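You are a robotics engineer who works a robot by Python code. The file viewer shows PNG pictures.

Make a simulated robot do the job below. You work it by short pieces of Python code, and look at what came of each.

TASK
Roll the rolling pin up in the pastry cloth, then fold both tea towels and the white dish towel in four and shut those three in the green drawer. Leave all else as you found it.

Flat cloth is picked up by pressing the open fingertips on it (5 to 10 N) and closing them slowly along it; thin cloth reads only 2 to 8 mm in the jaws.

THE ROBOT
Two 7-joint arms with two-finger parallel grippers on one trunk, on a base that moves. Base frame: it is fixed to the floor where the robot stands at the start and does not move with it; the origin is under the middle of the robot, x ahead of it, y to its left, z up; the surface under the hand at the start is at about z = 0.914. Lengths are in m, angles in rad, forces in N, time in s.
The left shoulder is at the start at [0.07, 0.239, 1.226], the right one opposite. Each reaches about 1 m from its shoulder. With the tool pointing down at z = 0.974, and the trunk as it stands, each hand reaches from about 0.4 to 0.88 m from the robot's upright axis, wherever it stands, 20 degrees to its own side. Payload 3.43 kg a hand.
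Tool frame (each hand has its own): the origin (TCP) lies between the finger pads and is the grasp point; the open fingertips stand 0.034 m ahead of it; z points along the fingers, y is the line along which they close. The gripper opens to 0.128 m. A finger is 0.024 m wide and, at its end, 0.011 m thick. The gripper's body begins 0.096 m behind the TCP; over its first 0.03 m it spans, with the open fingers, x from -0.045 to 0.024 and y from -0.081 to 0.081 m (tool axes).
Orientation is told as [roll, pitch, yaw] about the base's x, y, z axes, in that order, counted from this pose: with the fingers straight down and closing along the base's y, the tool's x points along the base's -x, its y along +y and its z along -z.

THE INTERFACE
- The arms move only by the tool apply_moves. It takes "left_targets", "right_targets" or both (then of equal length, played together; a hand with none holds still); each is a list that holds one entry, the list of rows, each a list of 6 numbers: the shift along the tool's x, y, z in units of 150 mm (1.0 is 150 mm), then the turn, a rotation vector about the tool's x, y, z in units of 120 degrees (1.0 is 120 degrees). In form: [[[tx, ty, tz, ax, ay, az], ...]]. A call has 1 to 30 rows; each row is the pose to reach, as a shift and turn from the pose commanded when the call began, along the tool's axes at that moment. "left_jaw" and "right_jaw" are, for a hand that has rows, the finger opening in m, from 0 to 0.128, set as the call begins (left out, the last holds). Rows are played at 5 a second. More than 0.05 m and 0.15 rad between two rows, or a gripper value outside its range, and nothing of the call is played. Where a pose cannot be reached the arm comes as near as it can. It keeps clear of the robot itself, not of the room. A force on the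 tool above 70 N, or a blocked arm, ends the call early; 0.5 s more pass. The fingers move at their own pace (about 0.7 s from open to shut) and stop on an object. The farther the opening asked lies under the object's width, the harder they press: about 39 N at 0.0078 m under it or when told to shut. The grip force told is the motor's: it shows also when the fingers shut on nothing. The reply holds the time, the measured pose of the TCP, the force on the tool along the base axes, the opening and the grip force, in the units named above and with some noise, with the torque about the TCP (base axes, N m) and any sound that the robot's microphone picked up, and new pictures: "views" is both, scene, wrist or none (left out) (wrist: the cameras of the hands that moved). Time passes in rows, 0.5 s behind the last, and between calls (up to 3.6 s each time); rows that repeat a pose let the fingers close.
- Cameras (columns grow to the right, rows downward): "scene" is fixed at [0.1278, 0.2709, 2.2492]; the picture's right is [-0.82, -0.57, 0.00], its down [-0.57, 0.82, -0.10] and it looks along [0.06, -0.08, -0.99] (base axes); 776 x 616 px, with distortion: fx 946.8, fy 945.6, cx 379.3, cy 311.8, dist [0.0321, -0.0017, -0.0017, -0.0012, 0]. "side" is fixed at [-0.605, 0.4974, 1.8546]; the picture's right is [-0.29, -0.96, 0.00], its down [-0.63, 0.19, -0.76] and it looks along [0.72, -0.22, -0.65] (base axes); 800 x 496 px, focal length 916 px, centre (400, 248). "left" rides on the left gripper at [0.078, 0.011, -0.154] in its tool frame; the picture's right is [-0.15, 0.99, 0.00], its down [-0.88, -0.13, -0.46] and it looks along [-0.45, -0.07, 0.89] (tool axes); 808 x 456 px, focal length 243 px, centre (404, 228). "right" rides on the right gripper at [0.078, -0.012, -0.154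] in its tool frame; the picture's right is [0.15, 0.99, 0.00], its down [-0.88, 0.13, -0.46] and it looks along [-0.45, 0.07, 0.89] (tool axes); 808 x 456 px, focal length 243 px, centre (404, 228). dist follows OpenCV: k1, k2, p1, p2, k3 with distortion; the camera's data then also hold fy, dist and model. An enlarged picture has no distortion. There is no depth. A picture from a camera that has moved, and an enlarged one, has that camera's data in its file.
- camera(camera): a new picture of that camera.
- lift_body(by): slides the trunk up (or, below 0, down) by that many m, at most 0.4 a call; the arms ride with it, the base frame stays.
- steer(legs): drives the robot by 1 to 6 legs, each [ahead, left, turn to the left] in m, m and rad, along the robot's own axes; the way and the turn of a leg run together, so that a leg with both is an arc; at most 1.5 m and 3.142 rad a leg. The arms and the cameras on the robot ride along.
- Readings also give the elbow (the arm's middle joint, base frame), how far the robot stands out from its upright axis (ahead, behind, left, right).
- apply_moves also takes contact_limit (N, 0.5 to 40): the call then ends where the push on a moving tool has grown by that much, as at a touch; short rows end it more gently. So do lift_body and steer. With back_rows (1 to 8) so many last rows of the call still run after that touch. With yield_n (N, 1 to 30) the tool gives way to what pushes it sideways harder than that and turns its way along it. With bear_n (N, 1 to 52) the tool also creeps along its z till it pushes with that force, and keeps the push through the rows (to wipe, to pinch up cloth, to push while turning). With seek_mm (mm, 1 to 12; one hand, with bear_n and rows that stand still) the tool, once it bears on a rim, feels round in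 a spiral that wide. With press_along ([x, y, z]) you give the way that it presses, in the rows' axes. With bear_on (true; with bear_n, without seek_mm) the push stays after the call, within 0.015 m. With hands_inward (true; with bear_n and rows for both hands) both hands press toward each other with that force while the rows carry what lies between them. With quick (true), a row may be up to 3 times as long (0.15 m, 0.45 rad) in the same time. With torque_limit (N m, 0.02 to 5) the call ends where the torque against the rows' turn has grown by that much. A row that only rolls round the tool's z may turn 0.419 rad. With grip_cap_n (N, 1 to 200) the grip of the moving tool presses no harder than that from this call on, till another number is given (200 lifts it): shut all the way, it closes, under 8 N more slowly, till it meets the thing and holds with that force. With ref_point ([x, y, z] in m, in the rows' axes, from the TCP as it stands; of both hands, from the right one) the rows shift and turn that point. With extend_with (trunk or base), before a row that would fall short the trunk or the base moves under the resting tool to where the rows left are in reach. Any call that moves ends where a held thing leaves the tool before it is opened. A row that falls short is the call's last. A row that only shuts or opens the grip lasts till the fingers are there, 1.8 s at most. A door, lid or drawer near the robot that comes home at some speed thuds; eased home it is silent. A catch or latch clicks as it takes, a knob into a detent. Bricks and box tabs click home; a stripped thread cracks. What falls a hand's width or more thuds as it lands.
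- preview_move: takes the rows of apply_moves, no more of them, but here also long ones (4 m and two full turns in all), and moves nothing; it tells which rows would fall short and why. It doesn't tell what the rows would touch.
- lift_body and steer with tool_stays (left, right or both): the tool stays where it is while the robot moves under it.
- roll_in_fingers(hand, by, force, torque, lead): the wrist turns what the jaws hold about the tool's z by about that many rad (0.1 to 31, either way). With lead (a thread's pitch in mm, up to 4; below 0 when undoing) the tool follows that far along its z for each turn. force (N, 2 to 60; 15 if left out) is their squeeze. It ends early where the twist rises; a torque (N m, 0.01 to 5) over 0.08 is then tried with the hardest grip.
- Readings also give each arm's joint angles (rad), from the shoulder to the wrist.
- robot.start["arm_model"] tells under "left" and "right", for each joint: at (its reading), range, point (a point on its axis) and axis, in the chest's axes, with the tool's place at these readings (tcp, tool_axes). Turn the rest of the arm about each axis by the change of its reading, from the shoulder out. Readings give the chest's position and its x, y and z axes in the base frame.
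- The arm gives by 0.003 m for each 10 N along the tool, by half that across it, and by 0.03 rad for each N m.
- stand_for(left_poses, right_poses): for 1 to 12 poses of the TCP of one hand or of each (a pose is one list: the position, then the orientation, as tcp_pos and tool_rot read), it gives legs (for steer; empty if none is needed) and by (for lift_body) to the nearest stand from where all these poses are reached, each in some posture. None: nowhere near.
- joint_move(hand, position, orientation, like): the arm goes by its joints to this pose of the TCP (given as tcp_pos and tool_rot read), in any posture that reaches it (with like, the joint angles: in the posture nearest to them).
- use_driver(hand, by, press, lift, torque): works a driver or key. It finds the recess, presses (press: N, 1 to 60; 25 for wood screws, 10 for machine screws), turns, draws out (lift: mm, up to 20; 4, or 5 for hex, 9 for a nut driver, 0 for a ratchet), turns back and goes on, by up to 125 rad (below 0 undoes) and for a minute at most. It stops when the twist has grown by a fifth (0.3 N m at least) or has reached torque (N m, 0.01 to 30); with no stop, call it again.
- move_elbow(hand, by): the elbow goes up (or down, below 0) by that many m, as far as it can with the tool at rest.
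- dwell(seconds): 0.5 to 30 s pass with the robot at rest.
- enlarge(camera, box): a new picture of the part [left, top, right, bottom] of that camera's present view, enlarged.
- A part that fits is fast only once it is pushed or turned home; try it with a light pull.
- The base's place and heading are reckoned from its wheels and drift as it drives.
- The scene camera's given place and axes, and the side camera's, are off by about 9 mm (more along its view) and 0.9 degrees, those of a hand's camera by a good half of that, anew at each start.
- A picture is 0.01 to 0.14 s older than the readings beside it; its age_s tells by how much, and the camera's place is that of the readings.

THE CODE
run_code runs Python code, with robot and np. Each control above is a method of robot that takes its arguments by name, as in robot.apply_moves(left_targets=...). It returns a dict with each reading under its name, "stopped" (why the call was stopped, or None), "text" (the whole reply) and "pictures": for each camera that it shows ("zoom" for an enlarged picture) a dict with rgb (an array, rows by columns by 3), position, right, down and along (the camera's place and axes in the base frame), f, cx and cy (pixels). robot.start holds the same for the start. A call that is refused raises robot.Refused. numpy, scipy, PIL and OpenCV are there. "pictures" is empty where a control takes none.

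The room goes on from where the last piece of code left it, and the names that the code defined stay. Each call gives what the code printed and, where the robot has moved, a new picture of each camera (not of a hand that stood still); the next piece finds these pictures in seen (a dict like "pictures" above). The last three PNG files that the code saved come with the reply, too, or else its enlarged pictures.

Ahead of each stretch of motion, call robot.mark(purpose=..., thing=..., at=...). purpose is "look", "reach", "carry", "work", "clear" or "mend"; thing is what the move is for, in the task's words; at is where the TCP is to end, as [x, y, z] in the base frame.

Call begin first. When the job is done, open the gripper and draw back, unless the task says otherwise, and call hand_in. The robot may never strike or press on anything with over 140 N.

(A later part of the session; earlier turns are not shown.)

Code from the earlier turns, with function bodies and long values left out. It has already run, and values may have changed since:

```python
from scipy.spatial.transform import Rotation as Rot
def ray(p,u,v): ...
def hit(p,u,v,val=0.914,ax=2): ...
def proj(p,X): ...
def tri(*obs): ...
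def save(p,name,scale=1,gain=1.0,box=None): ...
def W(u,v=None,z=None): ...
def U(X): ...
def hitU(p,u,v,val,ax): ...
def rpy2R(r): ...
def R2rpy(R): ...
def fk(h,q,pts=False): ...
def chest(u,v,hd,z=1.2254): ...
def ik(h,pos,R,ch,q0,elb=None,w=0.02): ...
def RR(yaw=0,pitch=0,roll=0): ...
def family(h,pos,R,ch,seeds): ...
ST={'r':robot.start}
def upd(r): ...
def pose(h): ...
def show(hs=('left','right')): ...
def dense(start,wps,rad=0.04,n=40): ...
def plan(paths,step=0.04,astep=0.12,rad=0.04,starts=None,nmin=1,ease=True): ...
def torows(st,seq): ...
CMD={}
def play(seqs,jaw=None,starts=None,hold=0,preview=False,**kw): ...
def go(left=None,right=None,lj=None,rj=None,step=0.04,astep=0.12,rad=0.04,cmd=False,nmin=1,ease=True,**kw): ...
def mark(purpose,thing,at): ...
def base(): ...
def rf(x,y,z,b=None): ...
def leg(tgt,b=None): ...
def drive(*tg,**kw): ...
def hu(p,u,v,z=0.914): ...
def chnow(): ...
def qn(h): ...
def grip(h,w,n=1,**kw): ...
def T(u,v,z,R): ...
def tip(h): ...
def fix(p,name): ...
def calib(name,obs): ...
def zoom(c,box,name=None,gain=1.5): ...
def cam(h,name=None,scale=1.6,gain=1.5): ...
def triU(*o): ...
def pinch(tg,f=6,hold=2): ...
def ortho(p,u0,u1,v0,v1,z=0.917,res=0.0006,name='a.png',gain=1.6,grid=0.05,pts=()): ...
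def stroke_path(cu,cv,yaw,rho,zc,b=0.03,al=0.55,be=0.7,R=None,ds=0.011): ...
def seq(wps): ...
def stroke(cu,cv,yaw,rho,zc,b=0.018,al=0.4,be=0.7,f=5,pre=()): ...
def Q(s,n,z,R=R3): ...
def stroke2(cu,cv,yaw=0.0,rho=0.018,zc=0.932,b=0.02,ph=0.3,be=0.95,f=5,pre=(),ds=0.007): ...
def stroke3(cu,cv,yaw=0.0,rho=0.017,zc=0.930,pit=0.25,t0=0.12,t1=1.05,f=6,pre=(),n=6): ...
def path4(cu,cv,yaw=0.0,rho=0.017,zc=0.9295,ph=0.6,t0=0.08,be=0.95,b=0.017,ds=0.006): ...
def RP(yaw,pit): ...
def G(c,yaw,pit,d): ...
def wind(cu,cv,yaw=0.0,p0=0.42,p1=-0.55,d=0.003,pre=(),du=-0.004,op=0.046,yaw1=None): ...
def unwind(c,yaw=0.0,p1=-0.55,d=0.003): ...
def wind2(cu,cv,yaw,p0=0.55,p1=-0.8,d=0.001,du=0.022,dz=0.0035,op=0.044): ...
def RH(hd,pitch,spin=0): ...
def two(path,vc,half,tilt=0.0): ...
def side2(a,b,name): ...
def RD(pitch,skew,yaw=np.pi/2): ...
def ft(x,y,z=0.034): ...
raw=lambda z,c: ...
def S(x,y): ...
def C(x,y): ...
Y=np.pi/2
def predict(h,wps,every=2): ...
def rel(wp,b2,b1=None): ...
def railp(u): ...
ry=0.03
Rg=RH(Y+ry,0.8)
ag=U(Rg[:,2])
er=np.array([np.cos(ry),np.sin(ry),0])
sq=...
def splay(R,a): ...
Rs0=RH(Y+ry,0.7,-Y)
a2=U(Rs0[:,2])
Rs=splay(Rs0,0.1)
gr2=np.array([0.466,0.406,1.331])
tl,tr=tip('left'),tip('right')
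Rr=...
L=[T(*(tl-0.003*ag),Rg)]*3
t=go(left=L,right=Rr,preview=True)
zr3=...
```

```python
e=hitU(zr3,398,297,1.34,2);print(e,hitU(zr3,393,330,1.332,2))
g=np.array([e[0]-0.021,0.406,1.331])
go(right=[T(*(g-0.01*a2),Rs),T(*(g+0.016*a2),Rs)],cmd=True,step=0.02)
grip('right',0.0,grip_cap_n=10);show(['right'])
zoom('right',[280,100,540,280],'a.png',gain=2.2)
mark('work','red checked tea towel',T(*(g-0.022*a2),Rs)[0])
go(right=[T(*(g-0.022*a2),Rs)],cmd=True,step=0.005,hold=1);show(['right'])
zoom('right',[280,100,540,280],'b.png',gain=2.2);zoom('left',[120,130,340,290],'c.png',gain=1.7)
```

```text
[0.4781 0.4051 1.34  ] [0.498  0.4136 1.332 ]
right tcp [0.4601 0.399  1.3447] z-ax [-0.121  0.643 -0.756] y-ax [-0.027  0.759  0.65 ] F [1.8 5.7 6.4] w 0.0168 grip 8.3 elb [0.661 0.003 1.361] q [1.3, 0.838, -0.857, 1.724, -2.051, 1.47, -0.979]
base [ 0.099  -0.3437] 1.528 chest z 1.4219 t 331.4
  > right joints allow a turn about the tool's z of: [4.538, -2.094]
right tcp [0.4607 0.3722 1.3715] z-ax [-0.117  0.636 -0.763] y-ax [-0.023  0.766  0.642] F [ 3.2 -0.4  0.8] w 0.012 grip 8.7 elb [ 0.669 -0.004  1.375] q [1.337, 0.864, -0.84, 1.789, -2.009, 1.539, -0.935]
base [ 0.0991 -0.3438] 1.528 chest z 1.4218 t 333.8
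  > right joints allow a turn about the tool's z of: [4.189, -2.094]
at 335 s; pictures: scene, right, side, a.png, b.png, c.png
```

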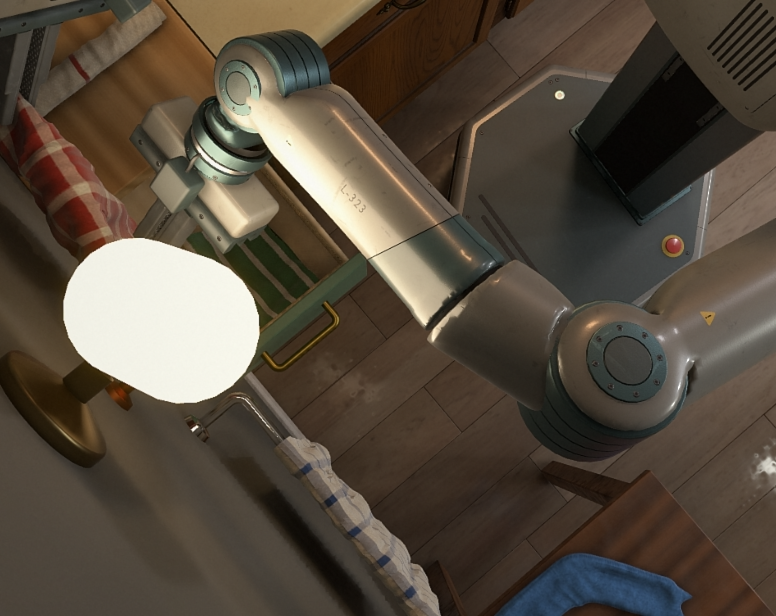

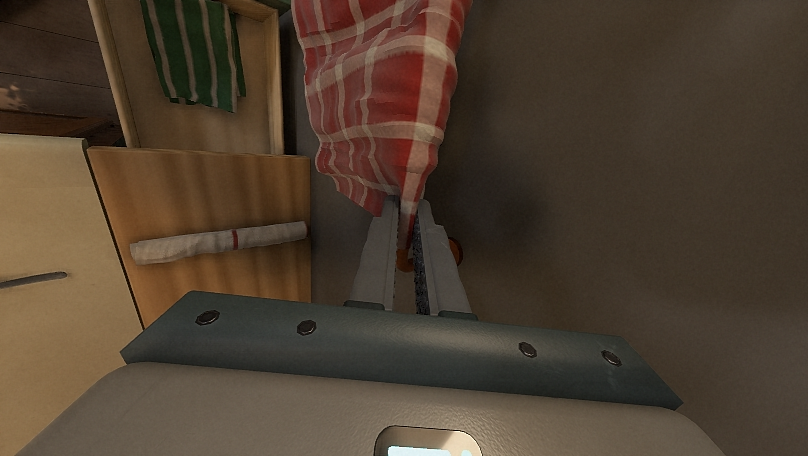

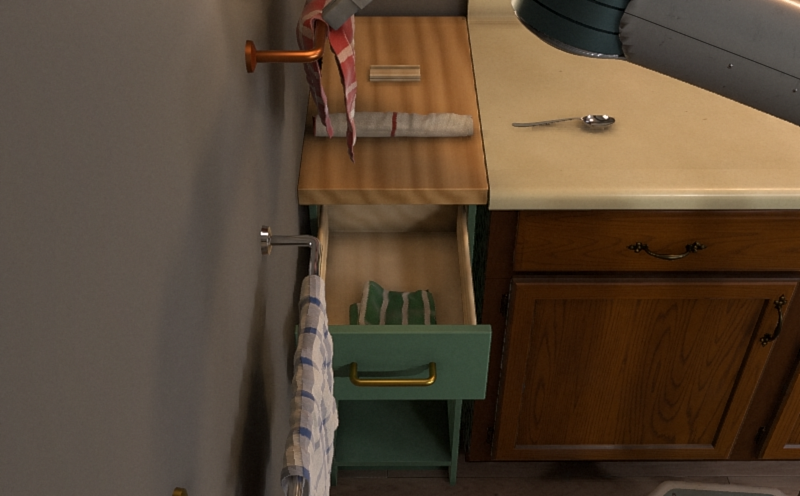

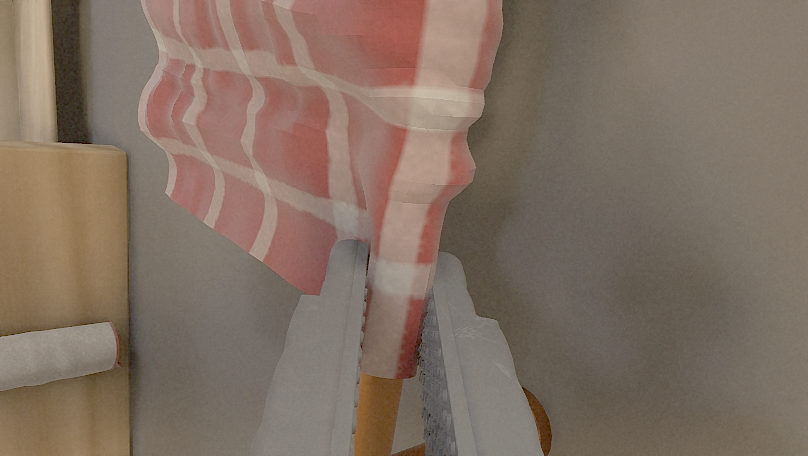

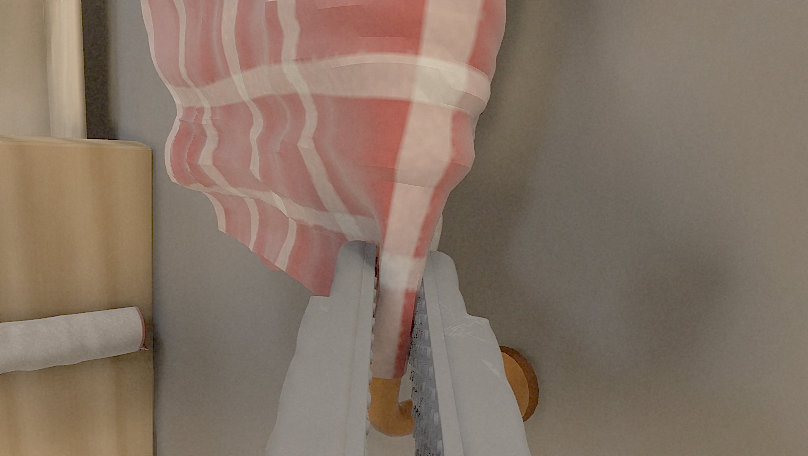

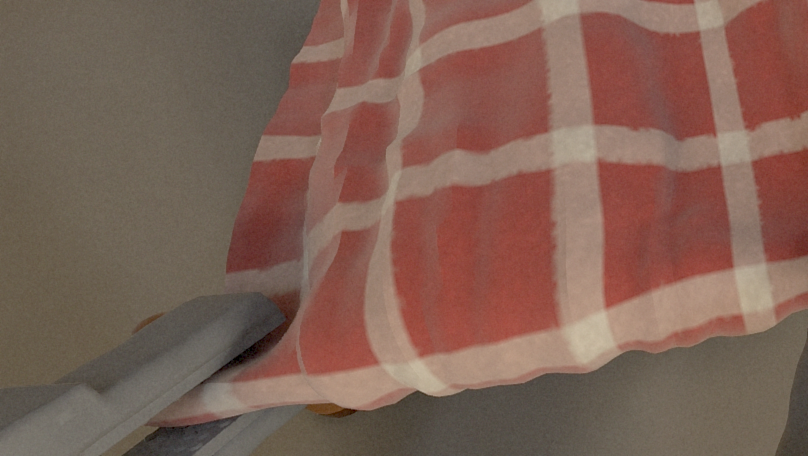

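```python
grip('right',0.0,grip_cap_n=35);show(['right'])
L=[T(0.262,0.345,1.395,RH(Y+ry,0.8)),T(0.245,0.215,1.425,RH(Y+ry,0.7))]
Rr=[T(0.460,0.350,1.385,Rs),T(0.446,0.222,1.413,splay(RH(Y+ry,0.62,-Y),0.1))]
predict('left',L,3)
t=go(left=L,right=Rr,preview=True);print(t)
if 'short' not in t and ST['r']['right_width']>0.0005:
    mark('carry','red checked tea towel',L[-1][0])
    go(left=L,right=Rr,step=0.028,cmd=True);show()
    pl=cam('left','left.png');pr=cam('right','right.png',gain=2)
```

```text
right tcp [0.4608 0.3718 1.3721] z-ax [-0.118  0.634 -0.764] y-ax [-0.022  0.767  0.641] F [ 3.2 -1.6  1. ] w 0.0028 grip 39.2 elb [ 0.669 -0.004  1.375] q [1.339, 0.864, -0.838, 1.785, -2.004, 1.543, -0.935]
base [ 0.0991 -0.3438] 1.528 chest z 1.4218 t 336.2
  > right joints allow a turn about the tool's z of: [4.189, -2.094]
0 tip [0.26 0.38 1.35] elb [-0.07  0.14  1.55] wr [0.27 0.19 1.54] [ 1.89 -0.03 -1.67  1.49  1.09 -1.5   1.62] 0.0 0.0
3 tip [0.26 0.31 1.4 ] elb [-0.07  0.13  1.6 ] wr [0.26 0.13 1.59] [ 1.99 -0.01 -1.59  1.63  1.22 -1.63  1.69] 0.0 0.0
6 tip [0.25 0.23 1.42] elb [-0.08  0.12  1.62] wr [0.25 0.05 1.63] [ 2.05  0.   -1.49  1.79  1.37 -1.74  1.82] 0.0 0.0
7 tip [0.24 0.22 1.42] elb [-0.08  0.11  1.63] wr [0.25 0.04 1.63] [ 2.06  0.   -1.48  1.82  1.4  -1.75  1.85] 0.0 0.0
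every row is in reach
left tcp [0.2461 0.1947 1.4501] z-ax [-0.017  0.642 -0.766] y-ax [-0.999 -0.031 -0.004] F [ 1.1 -2.3 -1.4] w 0.0024 grip 39.0 elb [-0.085  0.102  1.644] q [2.112, 0.003, -1.52, 1.815, 1.438, -1.698, 1.864]
right tcp [0.449 0.204 1.44 ] z-ax [-0.114  0.573 -0.811] y-ax [-0.023  0.815  0.579] F [ 2.5 -1.   1.1] w 0.0028 grip 38.9 elb [ 0.713 -0.06   1.431] q [1.515, 1.037, -0.794, 2.161, -1.669, 1.778, -0.642]
base [ 0.099  -0.3437] 1.528 chest z 1.421 t 340.1
  > left joints allow a turn about the tool's z of: [4.712, -1.222]
  > right joints allow a turn about the tool's z of: [3.665, -2.269]
at 342 s; pictures: scene, right, left, side, left.png, right.png
```

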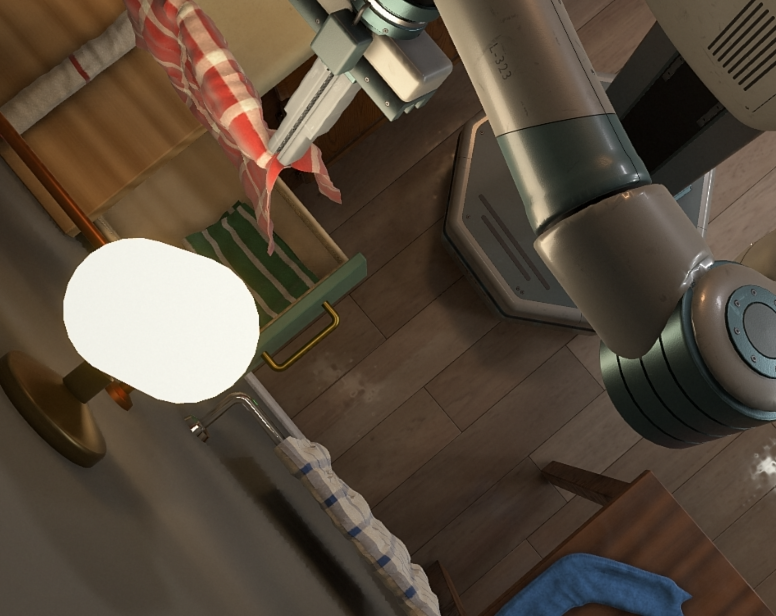

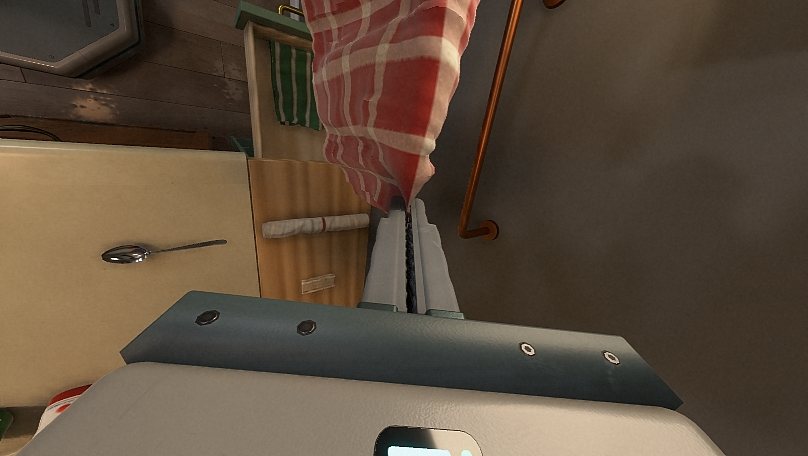

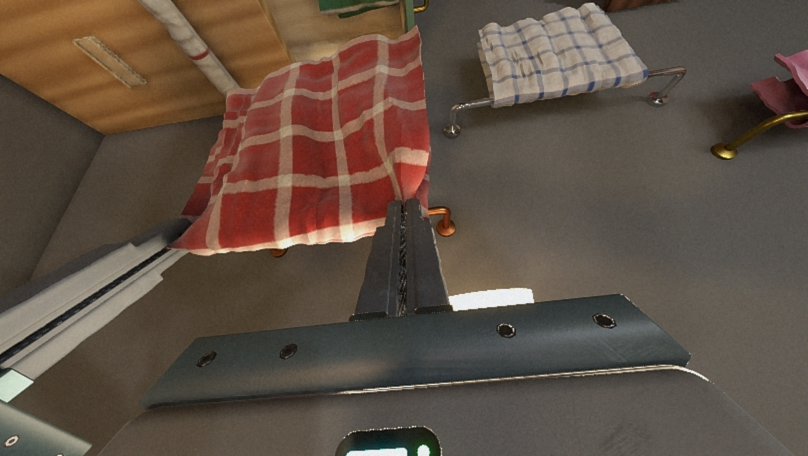

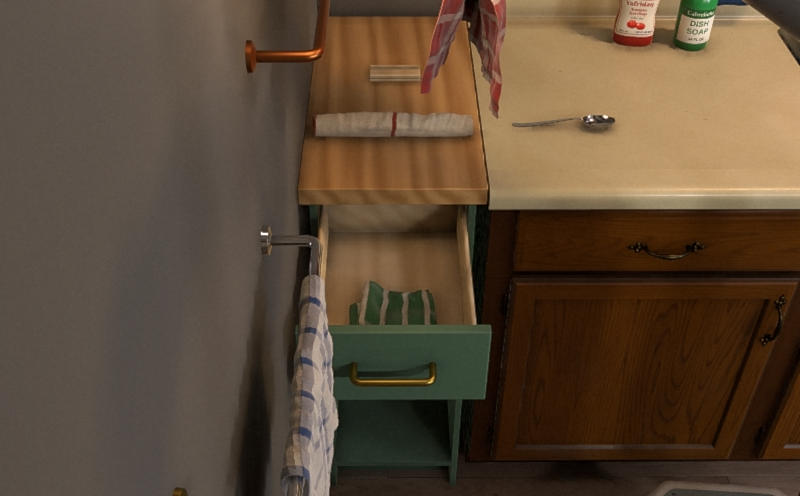

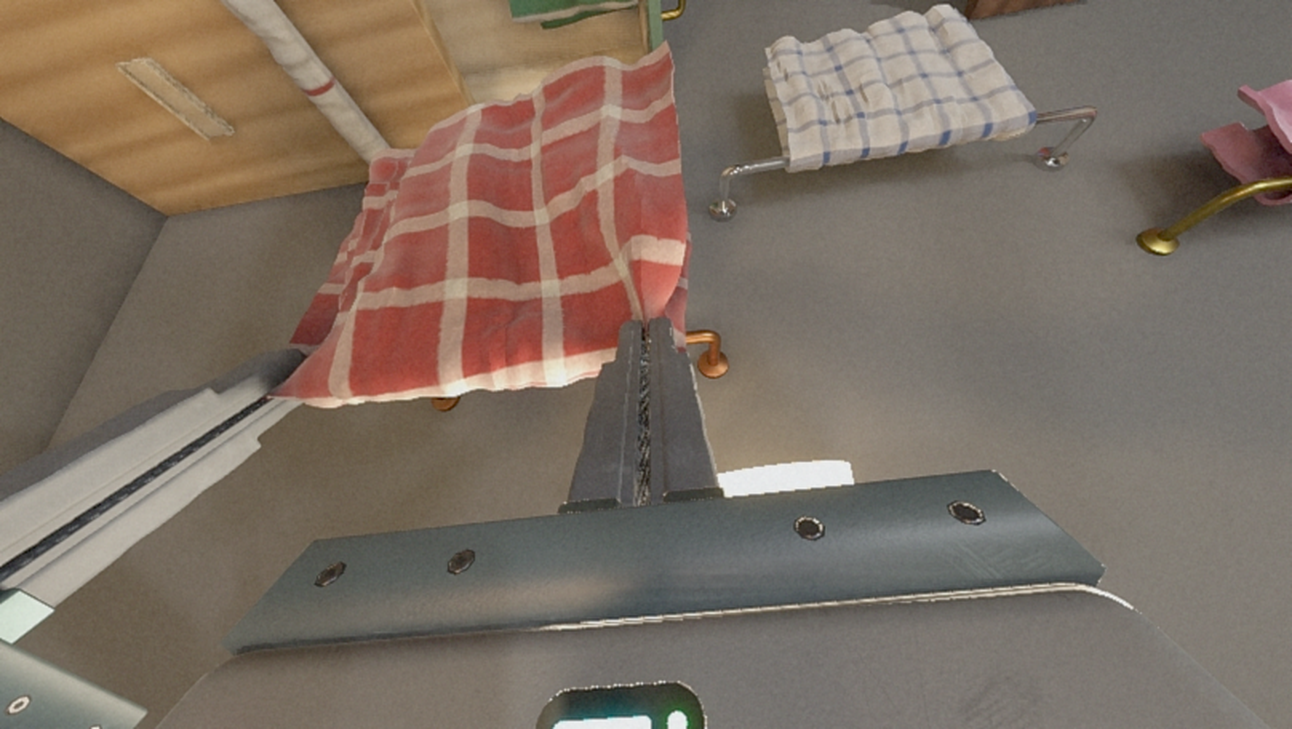

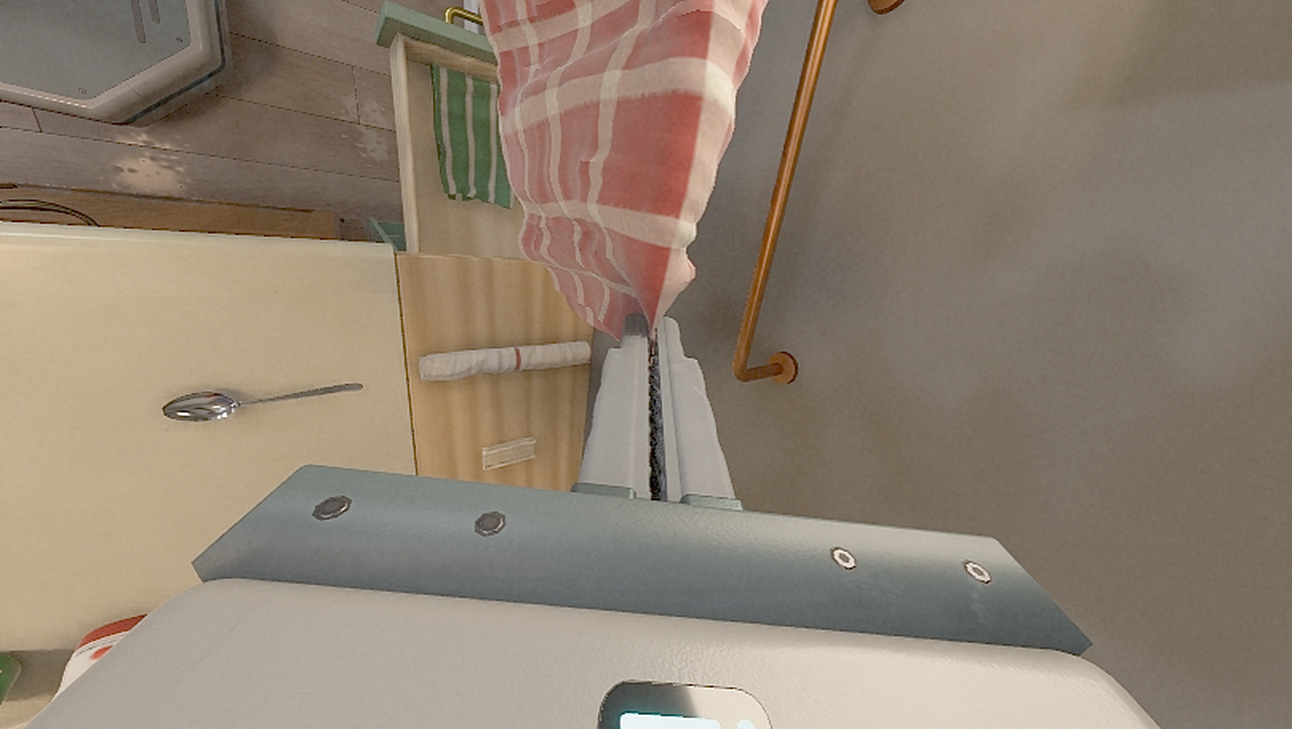

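```python
zl=zoom('left',[660,20,808,180],'a.png',gain=1.7);zoom('left',[460,0,700,150],'b.png',gain=1.7)
print(hitU(pl,1157/1.6,242/1.6,0.47,1))
```

```text
[-0.3842  0.47    1.2482]
at 342 s; pictures: a.png, b.png
```

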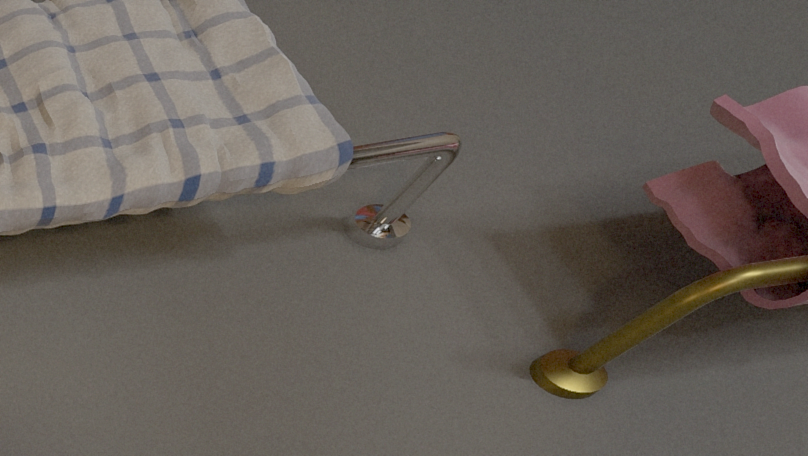

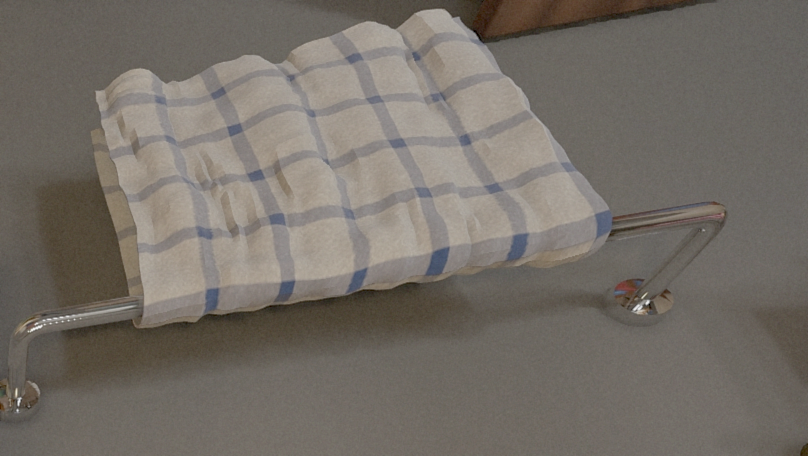

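```python
mark('carry','red checked tea towel',(0.62,-0.22,0.95))
drive((0.085,-0.29,0.12));show()
pl=cam('left','left.png');pr=cam('right','right.png',gain=1.7)
```

```text
left tcp [ 0.6443 -0.3374  1.4499] z-ax [ 0.63   0.126 -0.766] y-ax [-0.202  0.979 -0.005] F [-2.1 -1.8 -1.5] w 0.0024 grip 39.2 elb [ 0.497 -0.027  1.644] q [2.112, 0.005, -1.52, 1.819, 1.438, -1.7, 1.868]
right tcp [ 0.6881 -0.5359  1.4401] z-ax [ 0.544  0.21  -0.812] y-ax [0.8   0.162 0.578] F [ 0.1 -2.2  0.7] w 0.0028 grip 38.3 elb [ 0.474 -0.842  1.431] q [1.517, 1.035, -0.794, 2.161, -1.667, 1.78, -0.642]
base [ 0.0933 -0.2903] 0.127 chest z 1.421 t 346.0
at 346 s; pictures: scene, right, left, side, left.png, right.png
```

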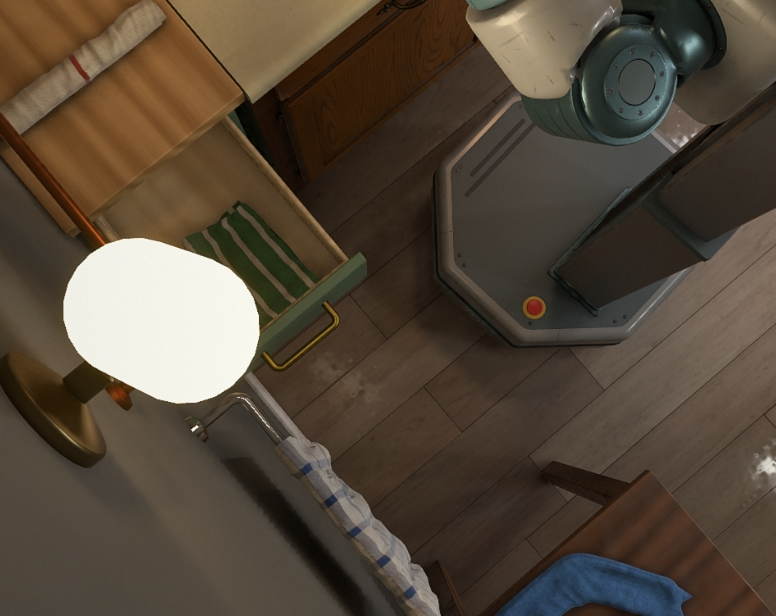

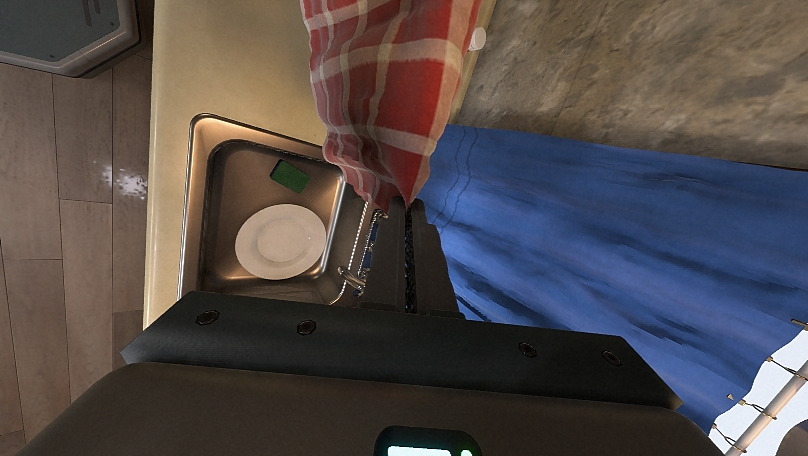

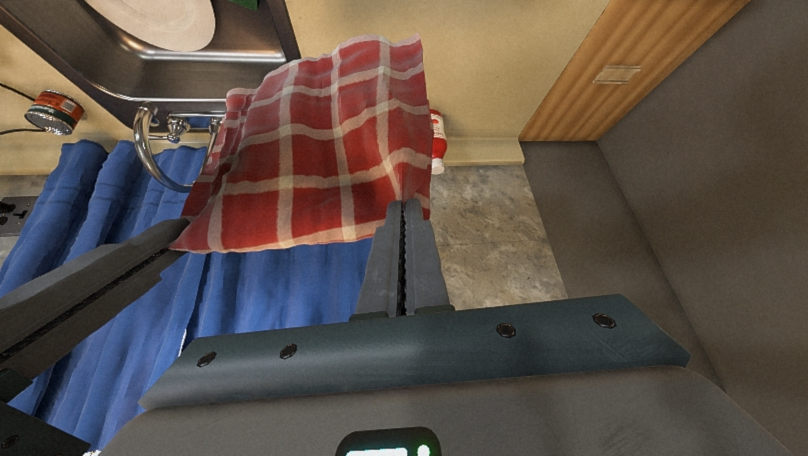

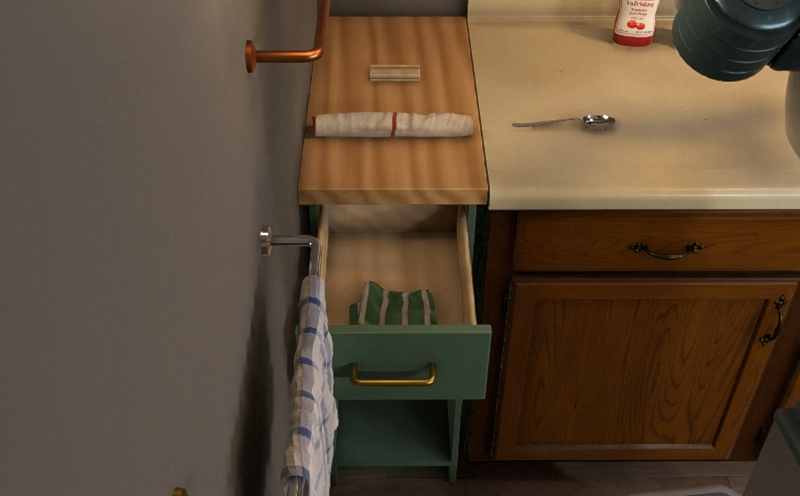

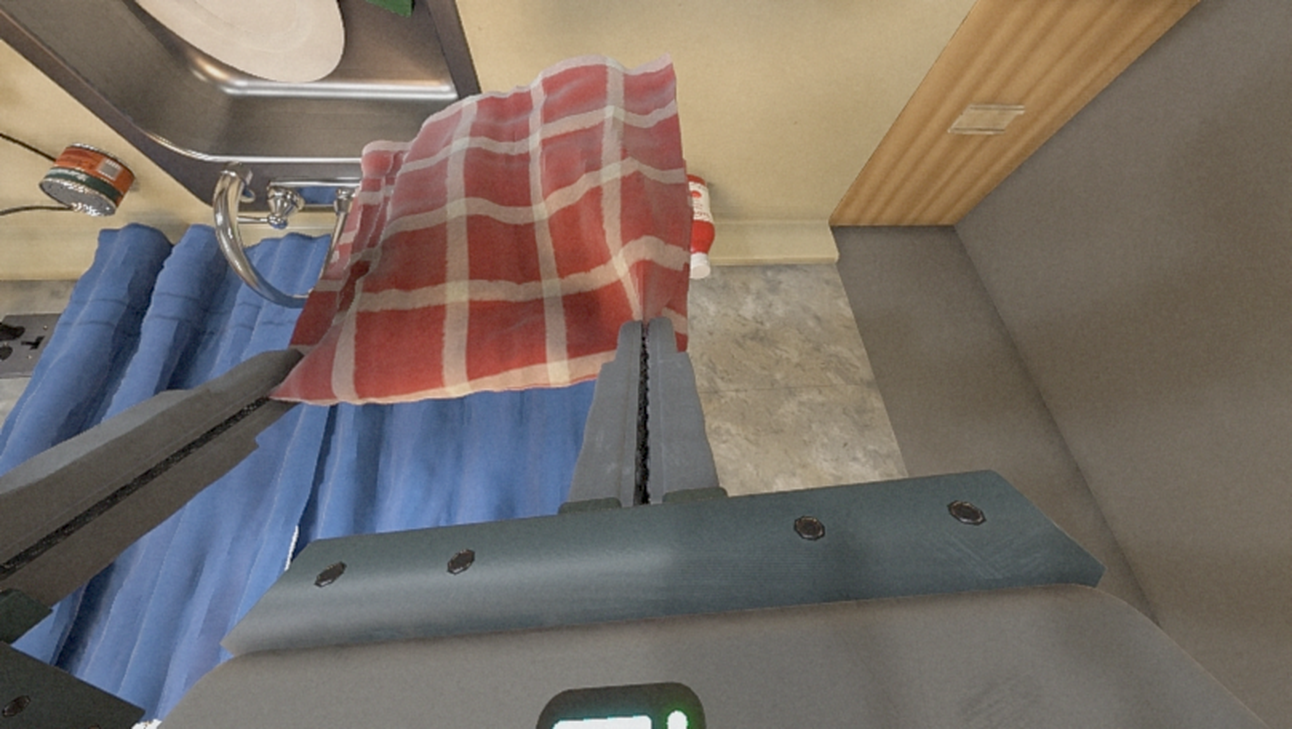

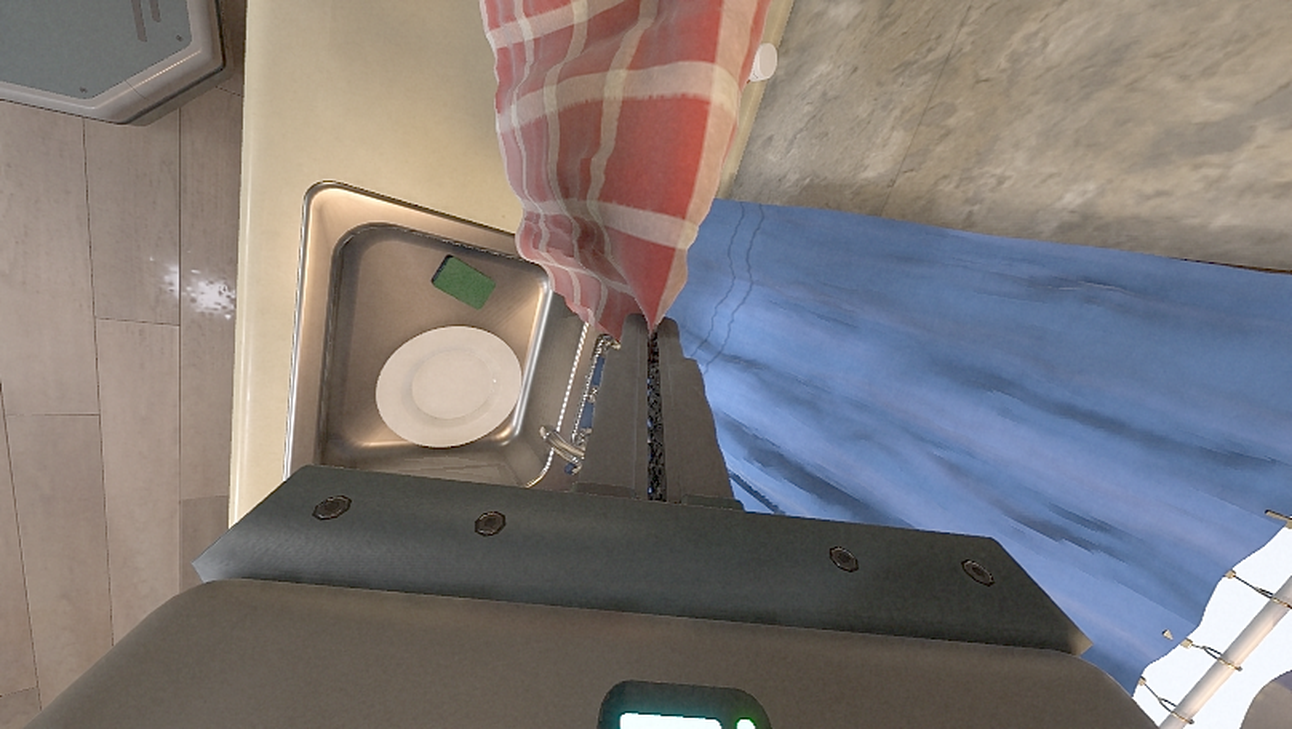

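```python
k=1.6
print('sink',hu(pr,335/k,181/k),hu(pr,515/k,231/k),'edge',hu(pr,247/k,100/k,0.905),hu(pr,232/k,480/k,0.905),'cab back',hu(pl,831/k,225/k),'ketchup',hu(pl,703/k,177/k))
def lay(path,vl,vr,dz=-0.008,du=0.0):
    L=[T(u,vl,z,RH(0,p)) for u,z,p,q in path];Rr=[T(u+du,vr,z+dz*min(1,(z-0.93)/0.1),splay(RH(0,q,-Y),0.1)) for u,z,p,q in path]
    return L,Rr
L,Rr=lay([(0.80,1.27,0.6,0.55),(0.88,1.135,0.5,0.45),(0.78,1.04,0.6,0.5),(0.67,0.965,0.7,0.55),(0.615,0.932,0.8,0.6)],-0.205,-0.41,du=0.004)
predict('left',L,5);predict('right',Rr,5)
print(go(left=L,right=Rr,preview=True))
```

```text
sink [ 0.5806 -0.5157  0.914 ] [ 0.8058 -0.5086  0.914 ] edge [ 0.5015 -0.4613  0.905 ] [ 0.5069 -0.942   0.905 ] cab back [1.1339 0.1834 0.914 ] ketchup [ 1.0073 -0.147   0.914 ]
0 tip [ 0.67 -0.33  1.41] elb [ 0.5  -0.02  1.63] wr [ 0.5  -0.36  1.62] [ 2.09  0.03 -1.54  1.82  1.41 -1.67  1.84] 0.0 0.0
5 tip [ 0.75 -0.25  1.32] elb [0.52 0.07 1.56] wr [ 0.6  -0.26  1.54] [ 1.91  0.23 -1.65  1.83  1.25 -1.46  1.57] 0.0 0.0
10 tip [ 0.83 -0.2   1.21] elb [0.53 0.09 1.48] wr [ 0.69 -0.2   1.44] [ 1.73  0.28 -1.74  1.61  1.18 -1.25  1.3 ] 0.0 0.0
15 tip [ 0.83 -0.2   1.09] elb [0.54 0.08 1.41] wr [ 0.69 -0.2   1.32] [ 1.55  0.26 -1.82  1.57  1.   -1.15  1.38] 0.0 0.0
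20 tip [ 0.72 -0.2   1.  ] elb [0.52 0.11 1.33] wr [ 0.56 -0.2   1.21] [ 1.38  0.32 -1.93  1.91  0.56 -1.3   1.75] 0.0 0.0
25 tip [ 0.62 -0.2   0.93] elb [0.49 0.1  1.24] wr [ 0.42 -0.2   1.12] [ 1.15  0.31 -2.08  2.09  0.12 -1.56  1.99] 0.0 0.0
0 tip [ 0.71 -0.52  1.4 ] elb [ 0.48 -0.84  1.42] wr [ 0.57 -0.58  1.62] [ 1.5   1.01 -0.82  2.15 -1.71  1.77 -0.62] 0.0 0.0
5 tip [ 0.78 -0.44  1.3 ] elb [ 0.54 -0.76  1.38] wr [ 0.64 -0.48  1.53] [ 1.38  0.79 -0.99  2.05 -2.01  1.73 -0.45] 0.0 0.0
10 tip [ 0.85 -0.41  1.18] elb [ 0.56 -0.72  1.32] wr [ 0.72 -0.44  1.42] [ 1.26  0.67 -1.1   1.78 -2.17  1.57 -0.51] 0.0 0.0
15 tip [ 0.82 -0.41  1.07] elb [ 0.53 -0.73  1.26] wr [ 0.7  -0.44  1.3 ] [ 1.07  0.69 -1.17  1.83 -2.32  1.43 -0.44] 0.0 0.0
20 tip [ 0.7  -0.41  0.98] elb [ 0.48 -0.76  1.21] wr [ 0.57 -0.44  1.21] [ 0.83  0.77 -1.26  2.12 -2.63  1.44 -0.21] 0.0 0.0
24 tip [ 0.62 -0.41  0.93] elb [ 0.56 -0.72  1.31] wr [ 0.47 -0.43  1.16] [ 1.32  0.67 -2.19  2.26 -2.86  1.34  0.53] 0.003 0.021
right hand would fall short: row 20 (row 20: joint 5 at its end (1 is at the shoulder); short by 0.015 m and 0.017 rad; another posture of the arm reaches the last pose; with extend_with the robot looks for a place from which the rows are in reach)
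at 346 s; pictures: scene, side
```

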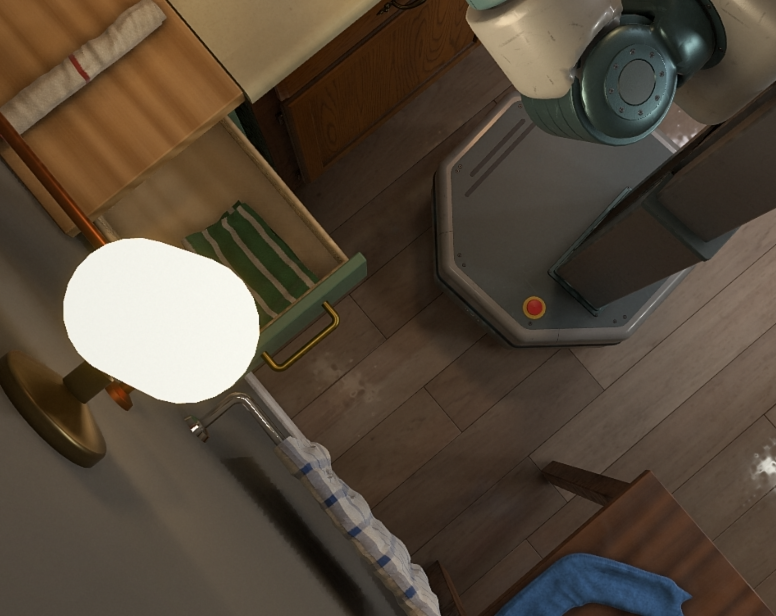

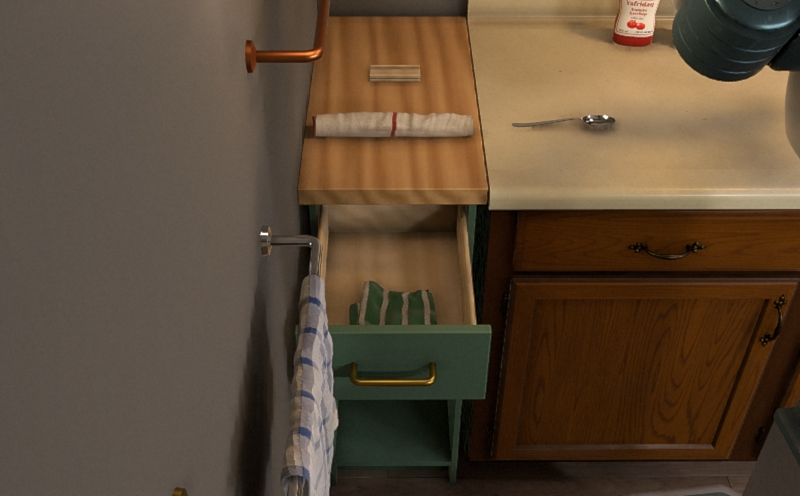

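```python
L,Rr=lay([(0.81,1.27,0.6,0.55),(0.90,1.135,0.5,0.42),(0.80,1.04,0.6,0.45),(0.695,0.965,0.7,0.5),(0.64,0.93,0.8,0.55)],-0.205,-0.41,du=0.004)
t=go(left=L,right=Rr,preview=True);print(t)
if 'short' not in t:
    mark('carry','red checked tea towel',L[-1][0])
    go(left=L,right=Rr,step=0.033);show()
    pl=cam('left','left.png');pr=cam('right','right.png',gain=1.7);zoom('side',[620,40,800,180],'c.png')
```

```text
every row is in reach
left tcp [ 0.6152 -0.2046  0.9539] z-ax [ 0.717  0.004 -0.697] y-ax [-0.003  1.     0.003] F [-1.7 -2.4  1.2] w 0.0024 grip 38.6 elb [0.494 0.104 1.248] q [1.182, 0.3, -2.079, 2.039, 0.152, -1.517, 1.981]
right tcp [ 0.6268 -0.413   0.9587] z-ax [ 0.514  0.101 -0.852] y-ax [0.856 0.005 0.517] F [-0.1 -2.3  0.4] w 0.0028 grip 38.6 elb [ 0.438 -0.768  1.175] q [0.693, 0.782, -1.321, 2.201, -2.82, 1.433, -0.117]
base [ 0.0933 -0.2902] 0.127 chest z 1.4209 t 351.8
  > left joints allow a turn about the tool's z of: [5.411, -2.618]
  > right joints allow a turn about the tool's z of: [3.316, -3.84]
at 352 s; pictures: scene, right, left, side, left.png, right.png, c.png
```

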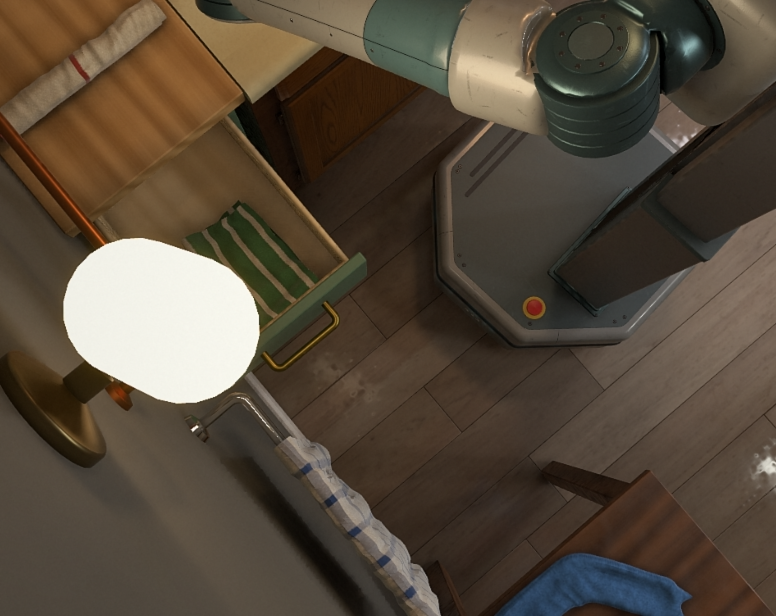

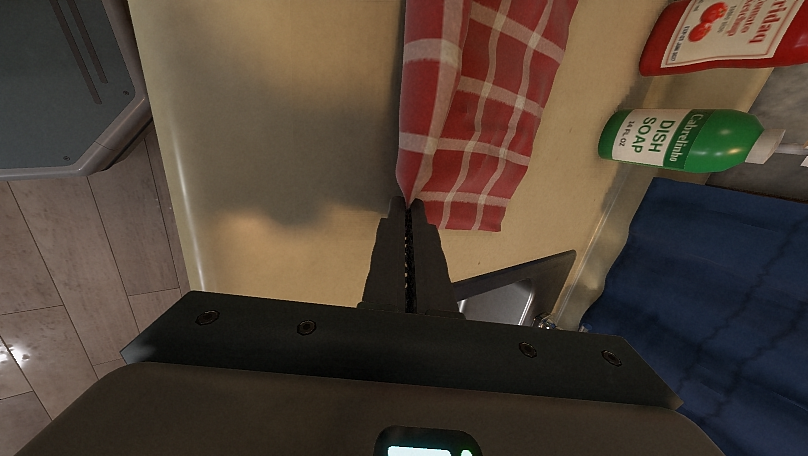

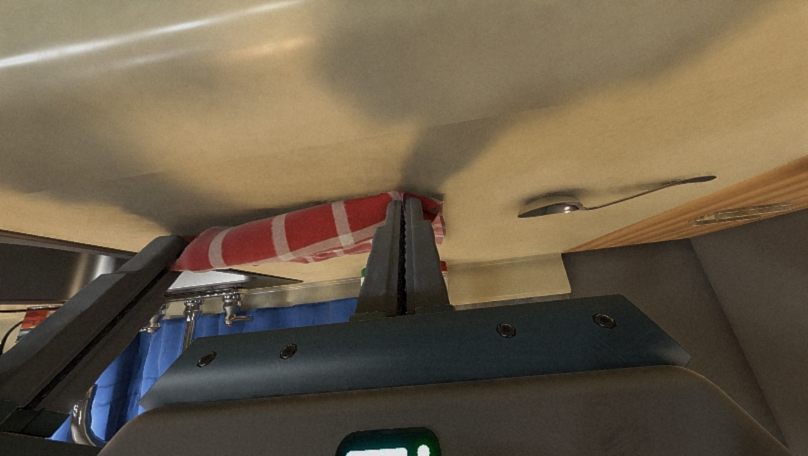

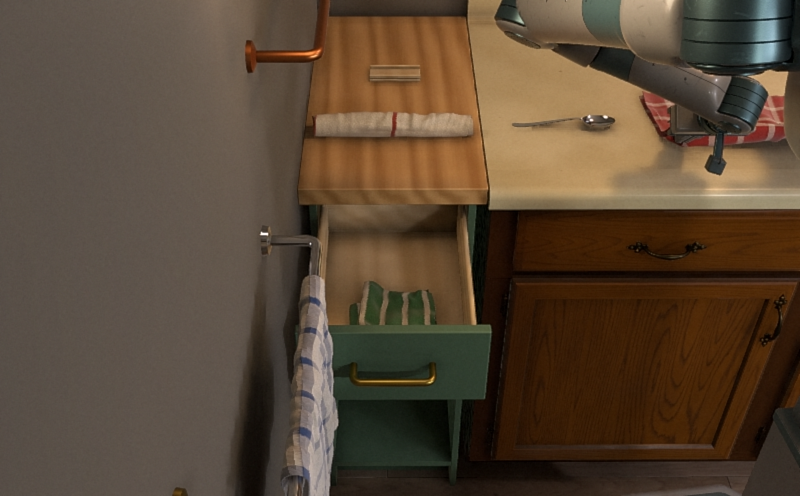

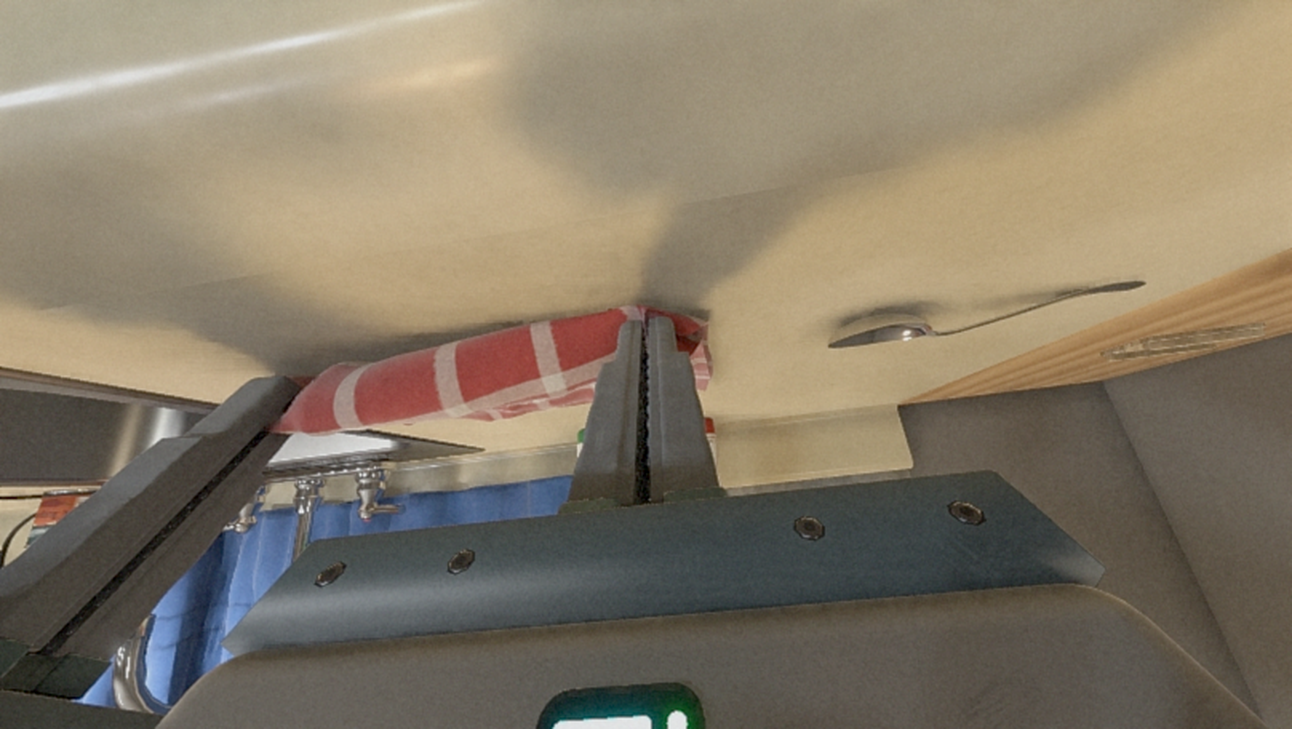

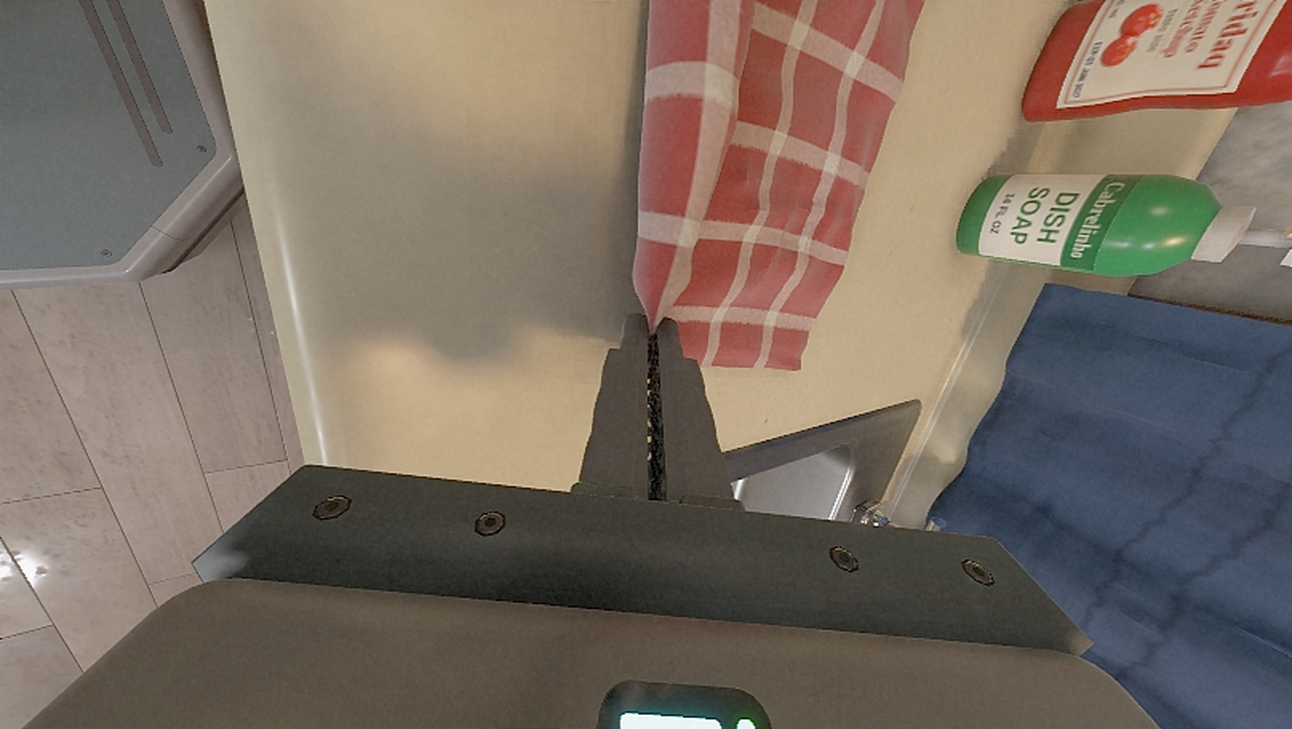

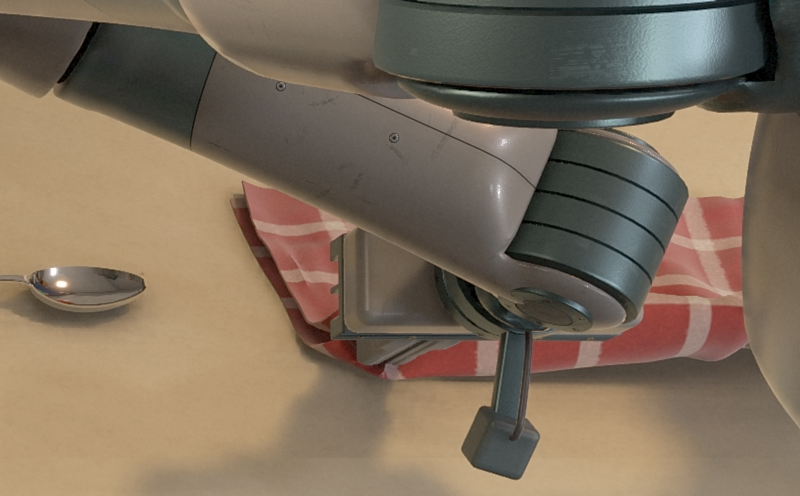

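```python
mark('clear','red checked tea towel',T(0.6,-0.2,0.97,RH(0,0.8))[0])
play({h:[CMD[h]] for h in('left','right')},{'left':0.03,'right':0.018},dict(CMD),grip_cap_n=200)
L=[T(0.60,-0.205,0.962,RH(0,0.8)),T(0.62,-0.08,1.02,RH(0,0.45)),T(0.66,0.04,1.04,RR(0,0.15,-0.25))]
Rr=[T(0.605,-0.414,0.968,splay(RH(0,0.5,-Y),0.1)),T(0.66,-0.36,1.03,RR(-0.8,0.2)),T(0.73,-0.23,1.03,RR(0,0))]
t=go(left=L,right=Rr,preview=True);print(t)
if 'short' not in t:
    mark('reach','red checked tea towel',Rr[-1][0])
    go(left=L,right=Rr,cmd=True,rad=0.03,astep=0.14);show()
    pr=cam('right');pl=cam('left')
    ortho(pr,0.56,0.90,-0.50,-0.10,z=0.92,name='c.png',res=0.0005,grid=0.02)
```

```text
every row is in reach
left tcp [0.6562 0.0483 1.0712] z-ax [ 0.149 -0.245 -0.958] y-ax [ 0.001  0.969 -0.248] F [-1.1 -0.8 -0.7] w 0.0304 grip 0.1 elb [0.375 0.309 1.42 ] q [1.609, 0.906, -1.963, 1.834, 1.567, -0.93, 0.792]
right tcp [ 0.7315 -0.2301  1.0623] z-ax [ 0.002 -0.    -1.   ] y-ax [0.003 1.    0.   ] F [ 0.   0.  -0.3] w 0.0176 grip 0.0 elb [ 0.603 -0.548  1.304] q [1.279, 0.265, -1.438, 1.452, -1.862, 1.587, -1.847]
base [ 0.0933 -0.2902] 0.127 chest z 1.4212 t 361.9
  > left joints allow a turn about the tool's z of: [3.665, -2.094]
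  > right joints allow a turn about the tool's z of: [5.061, -1.047]
at 362 s; pictures: scene, right, left, side, c.png
```

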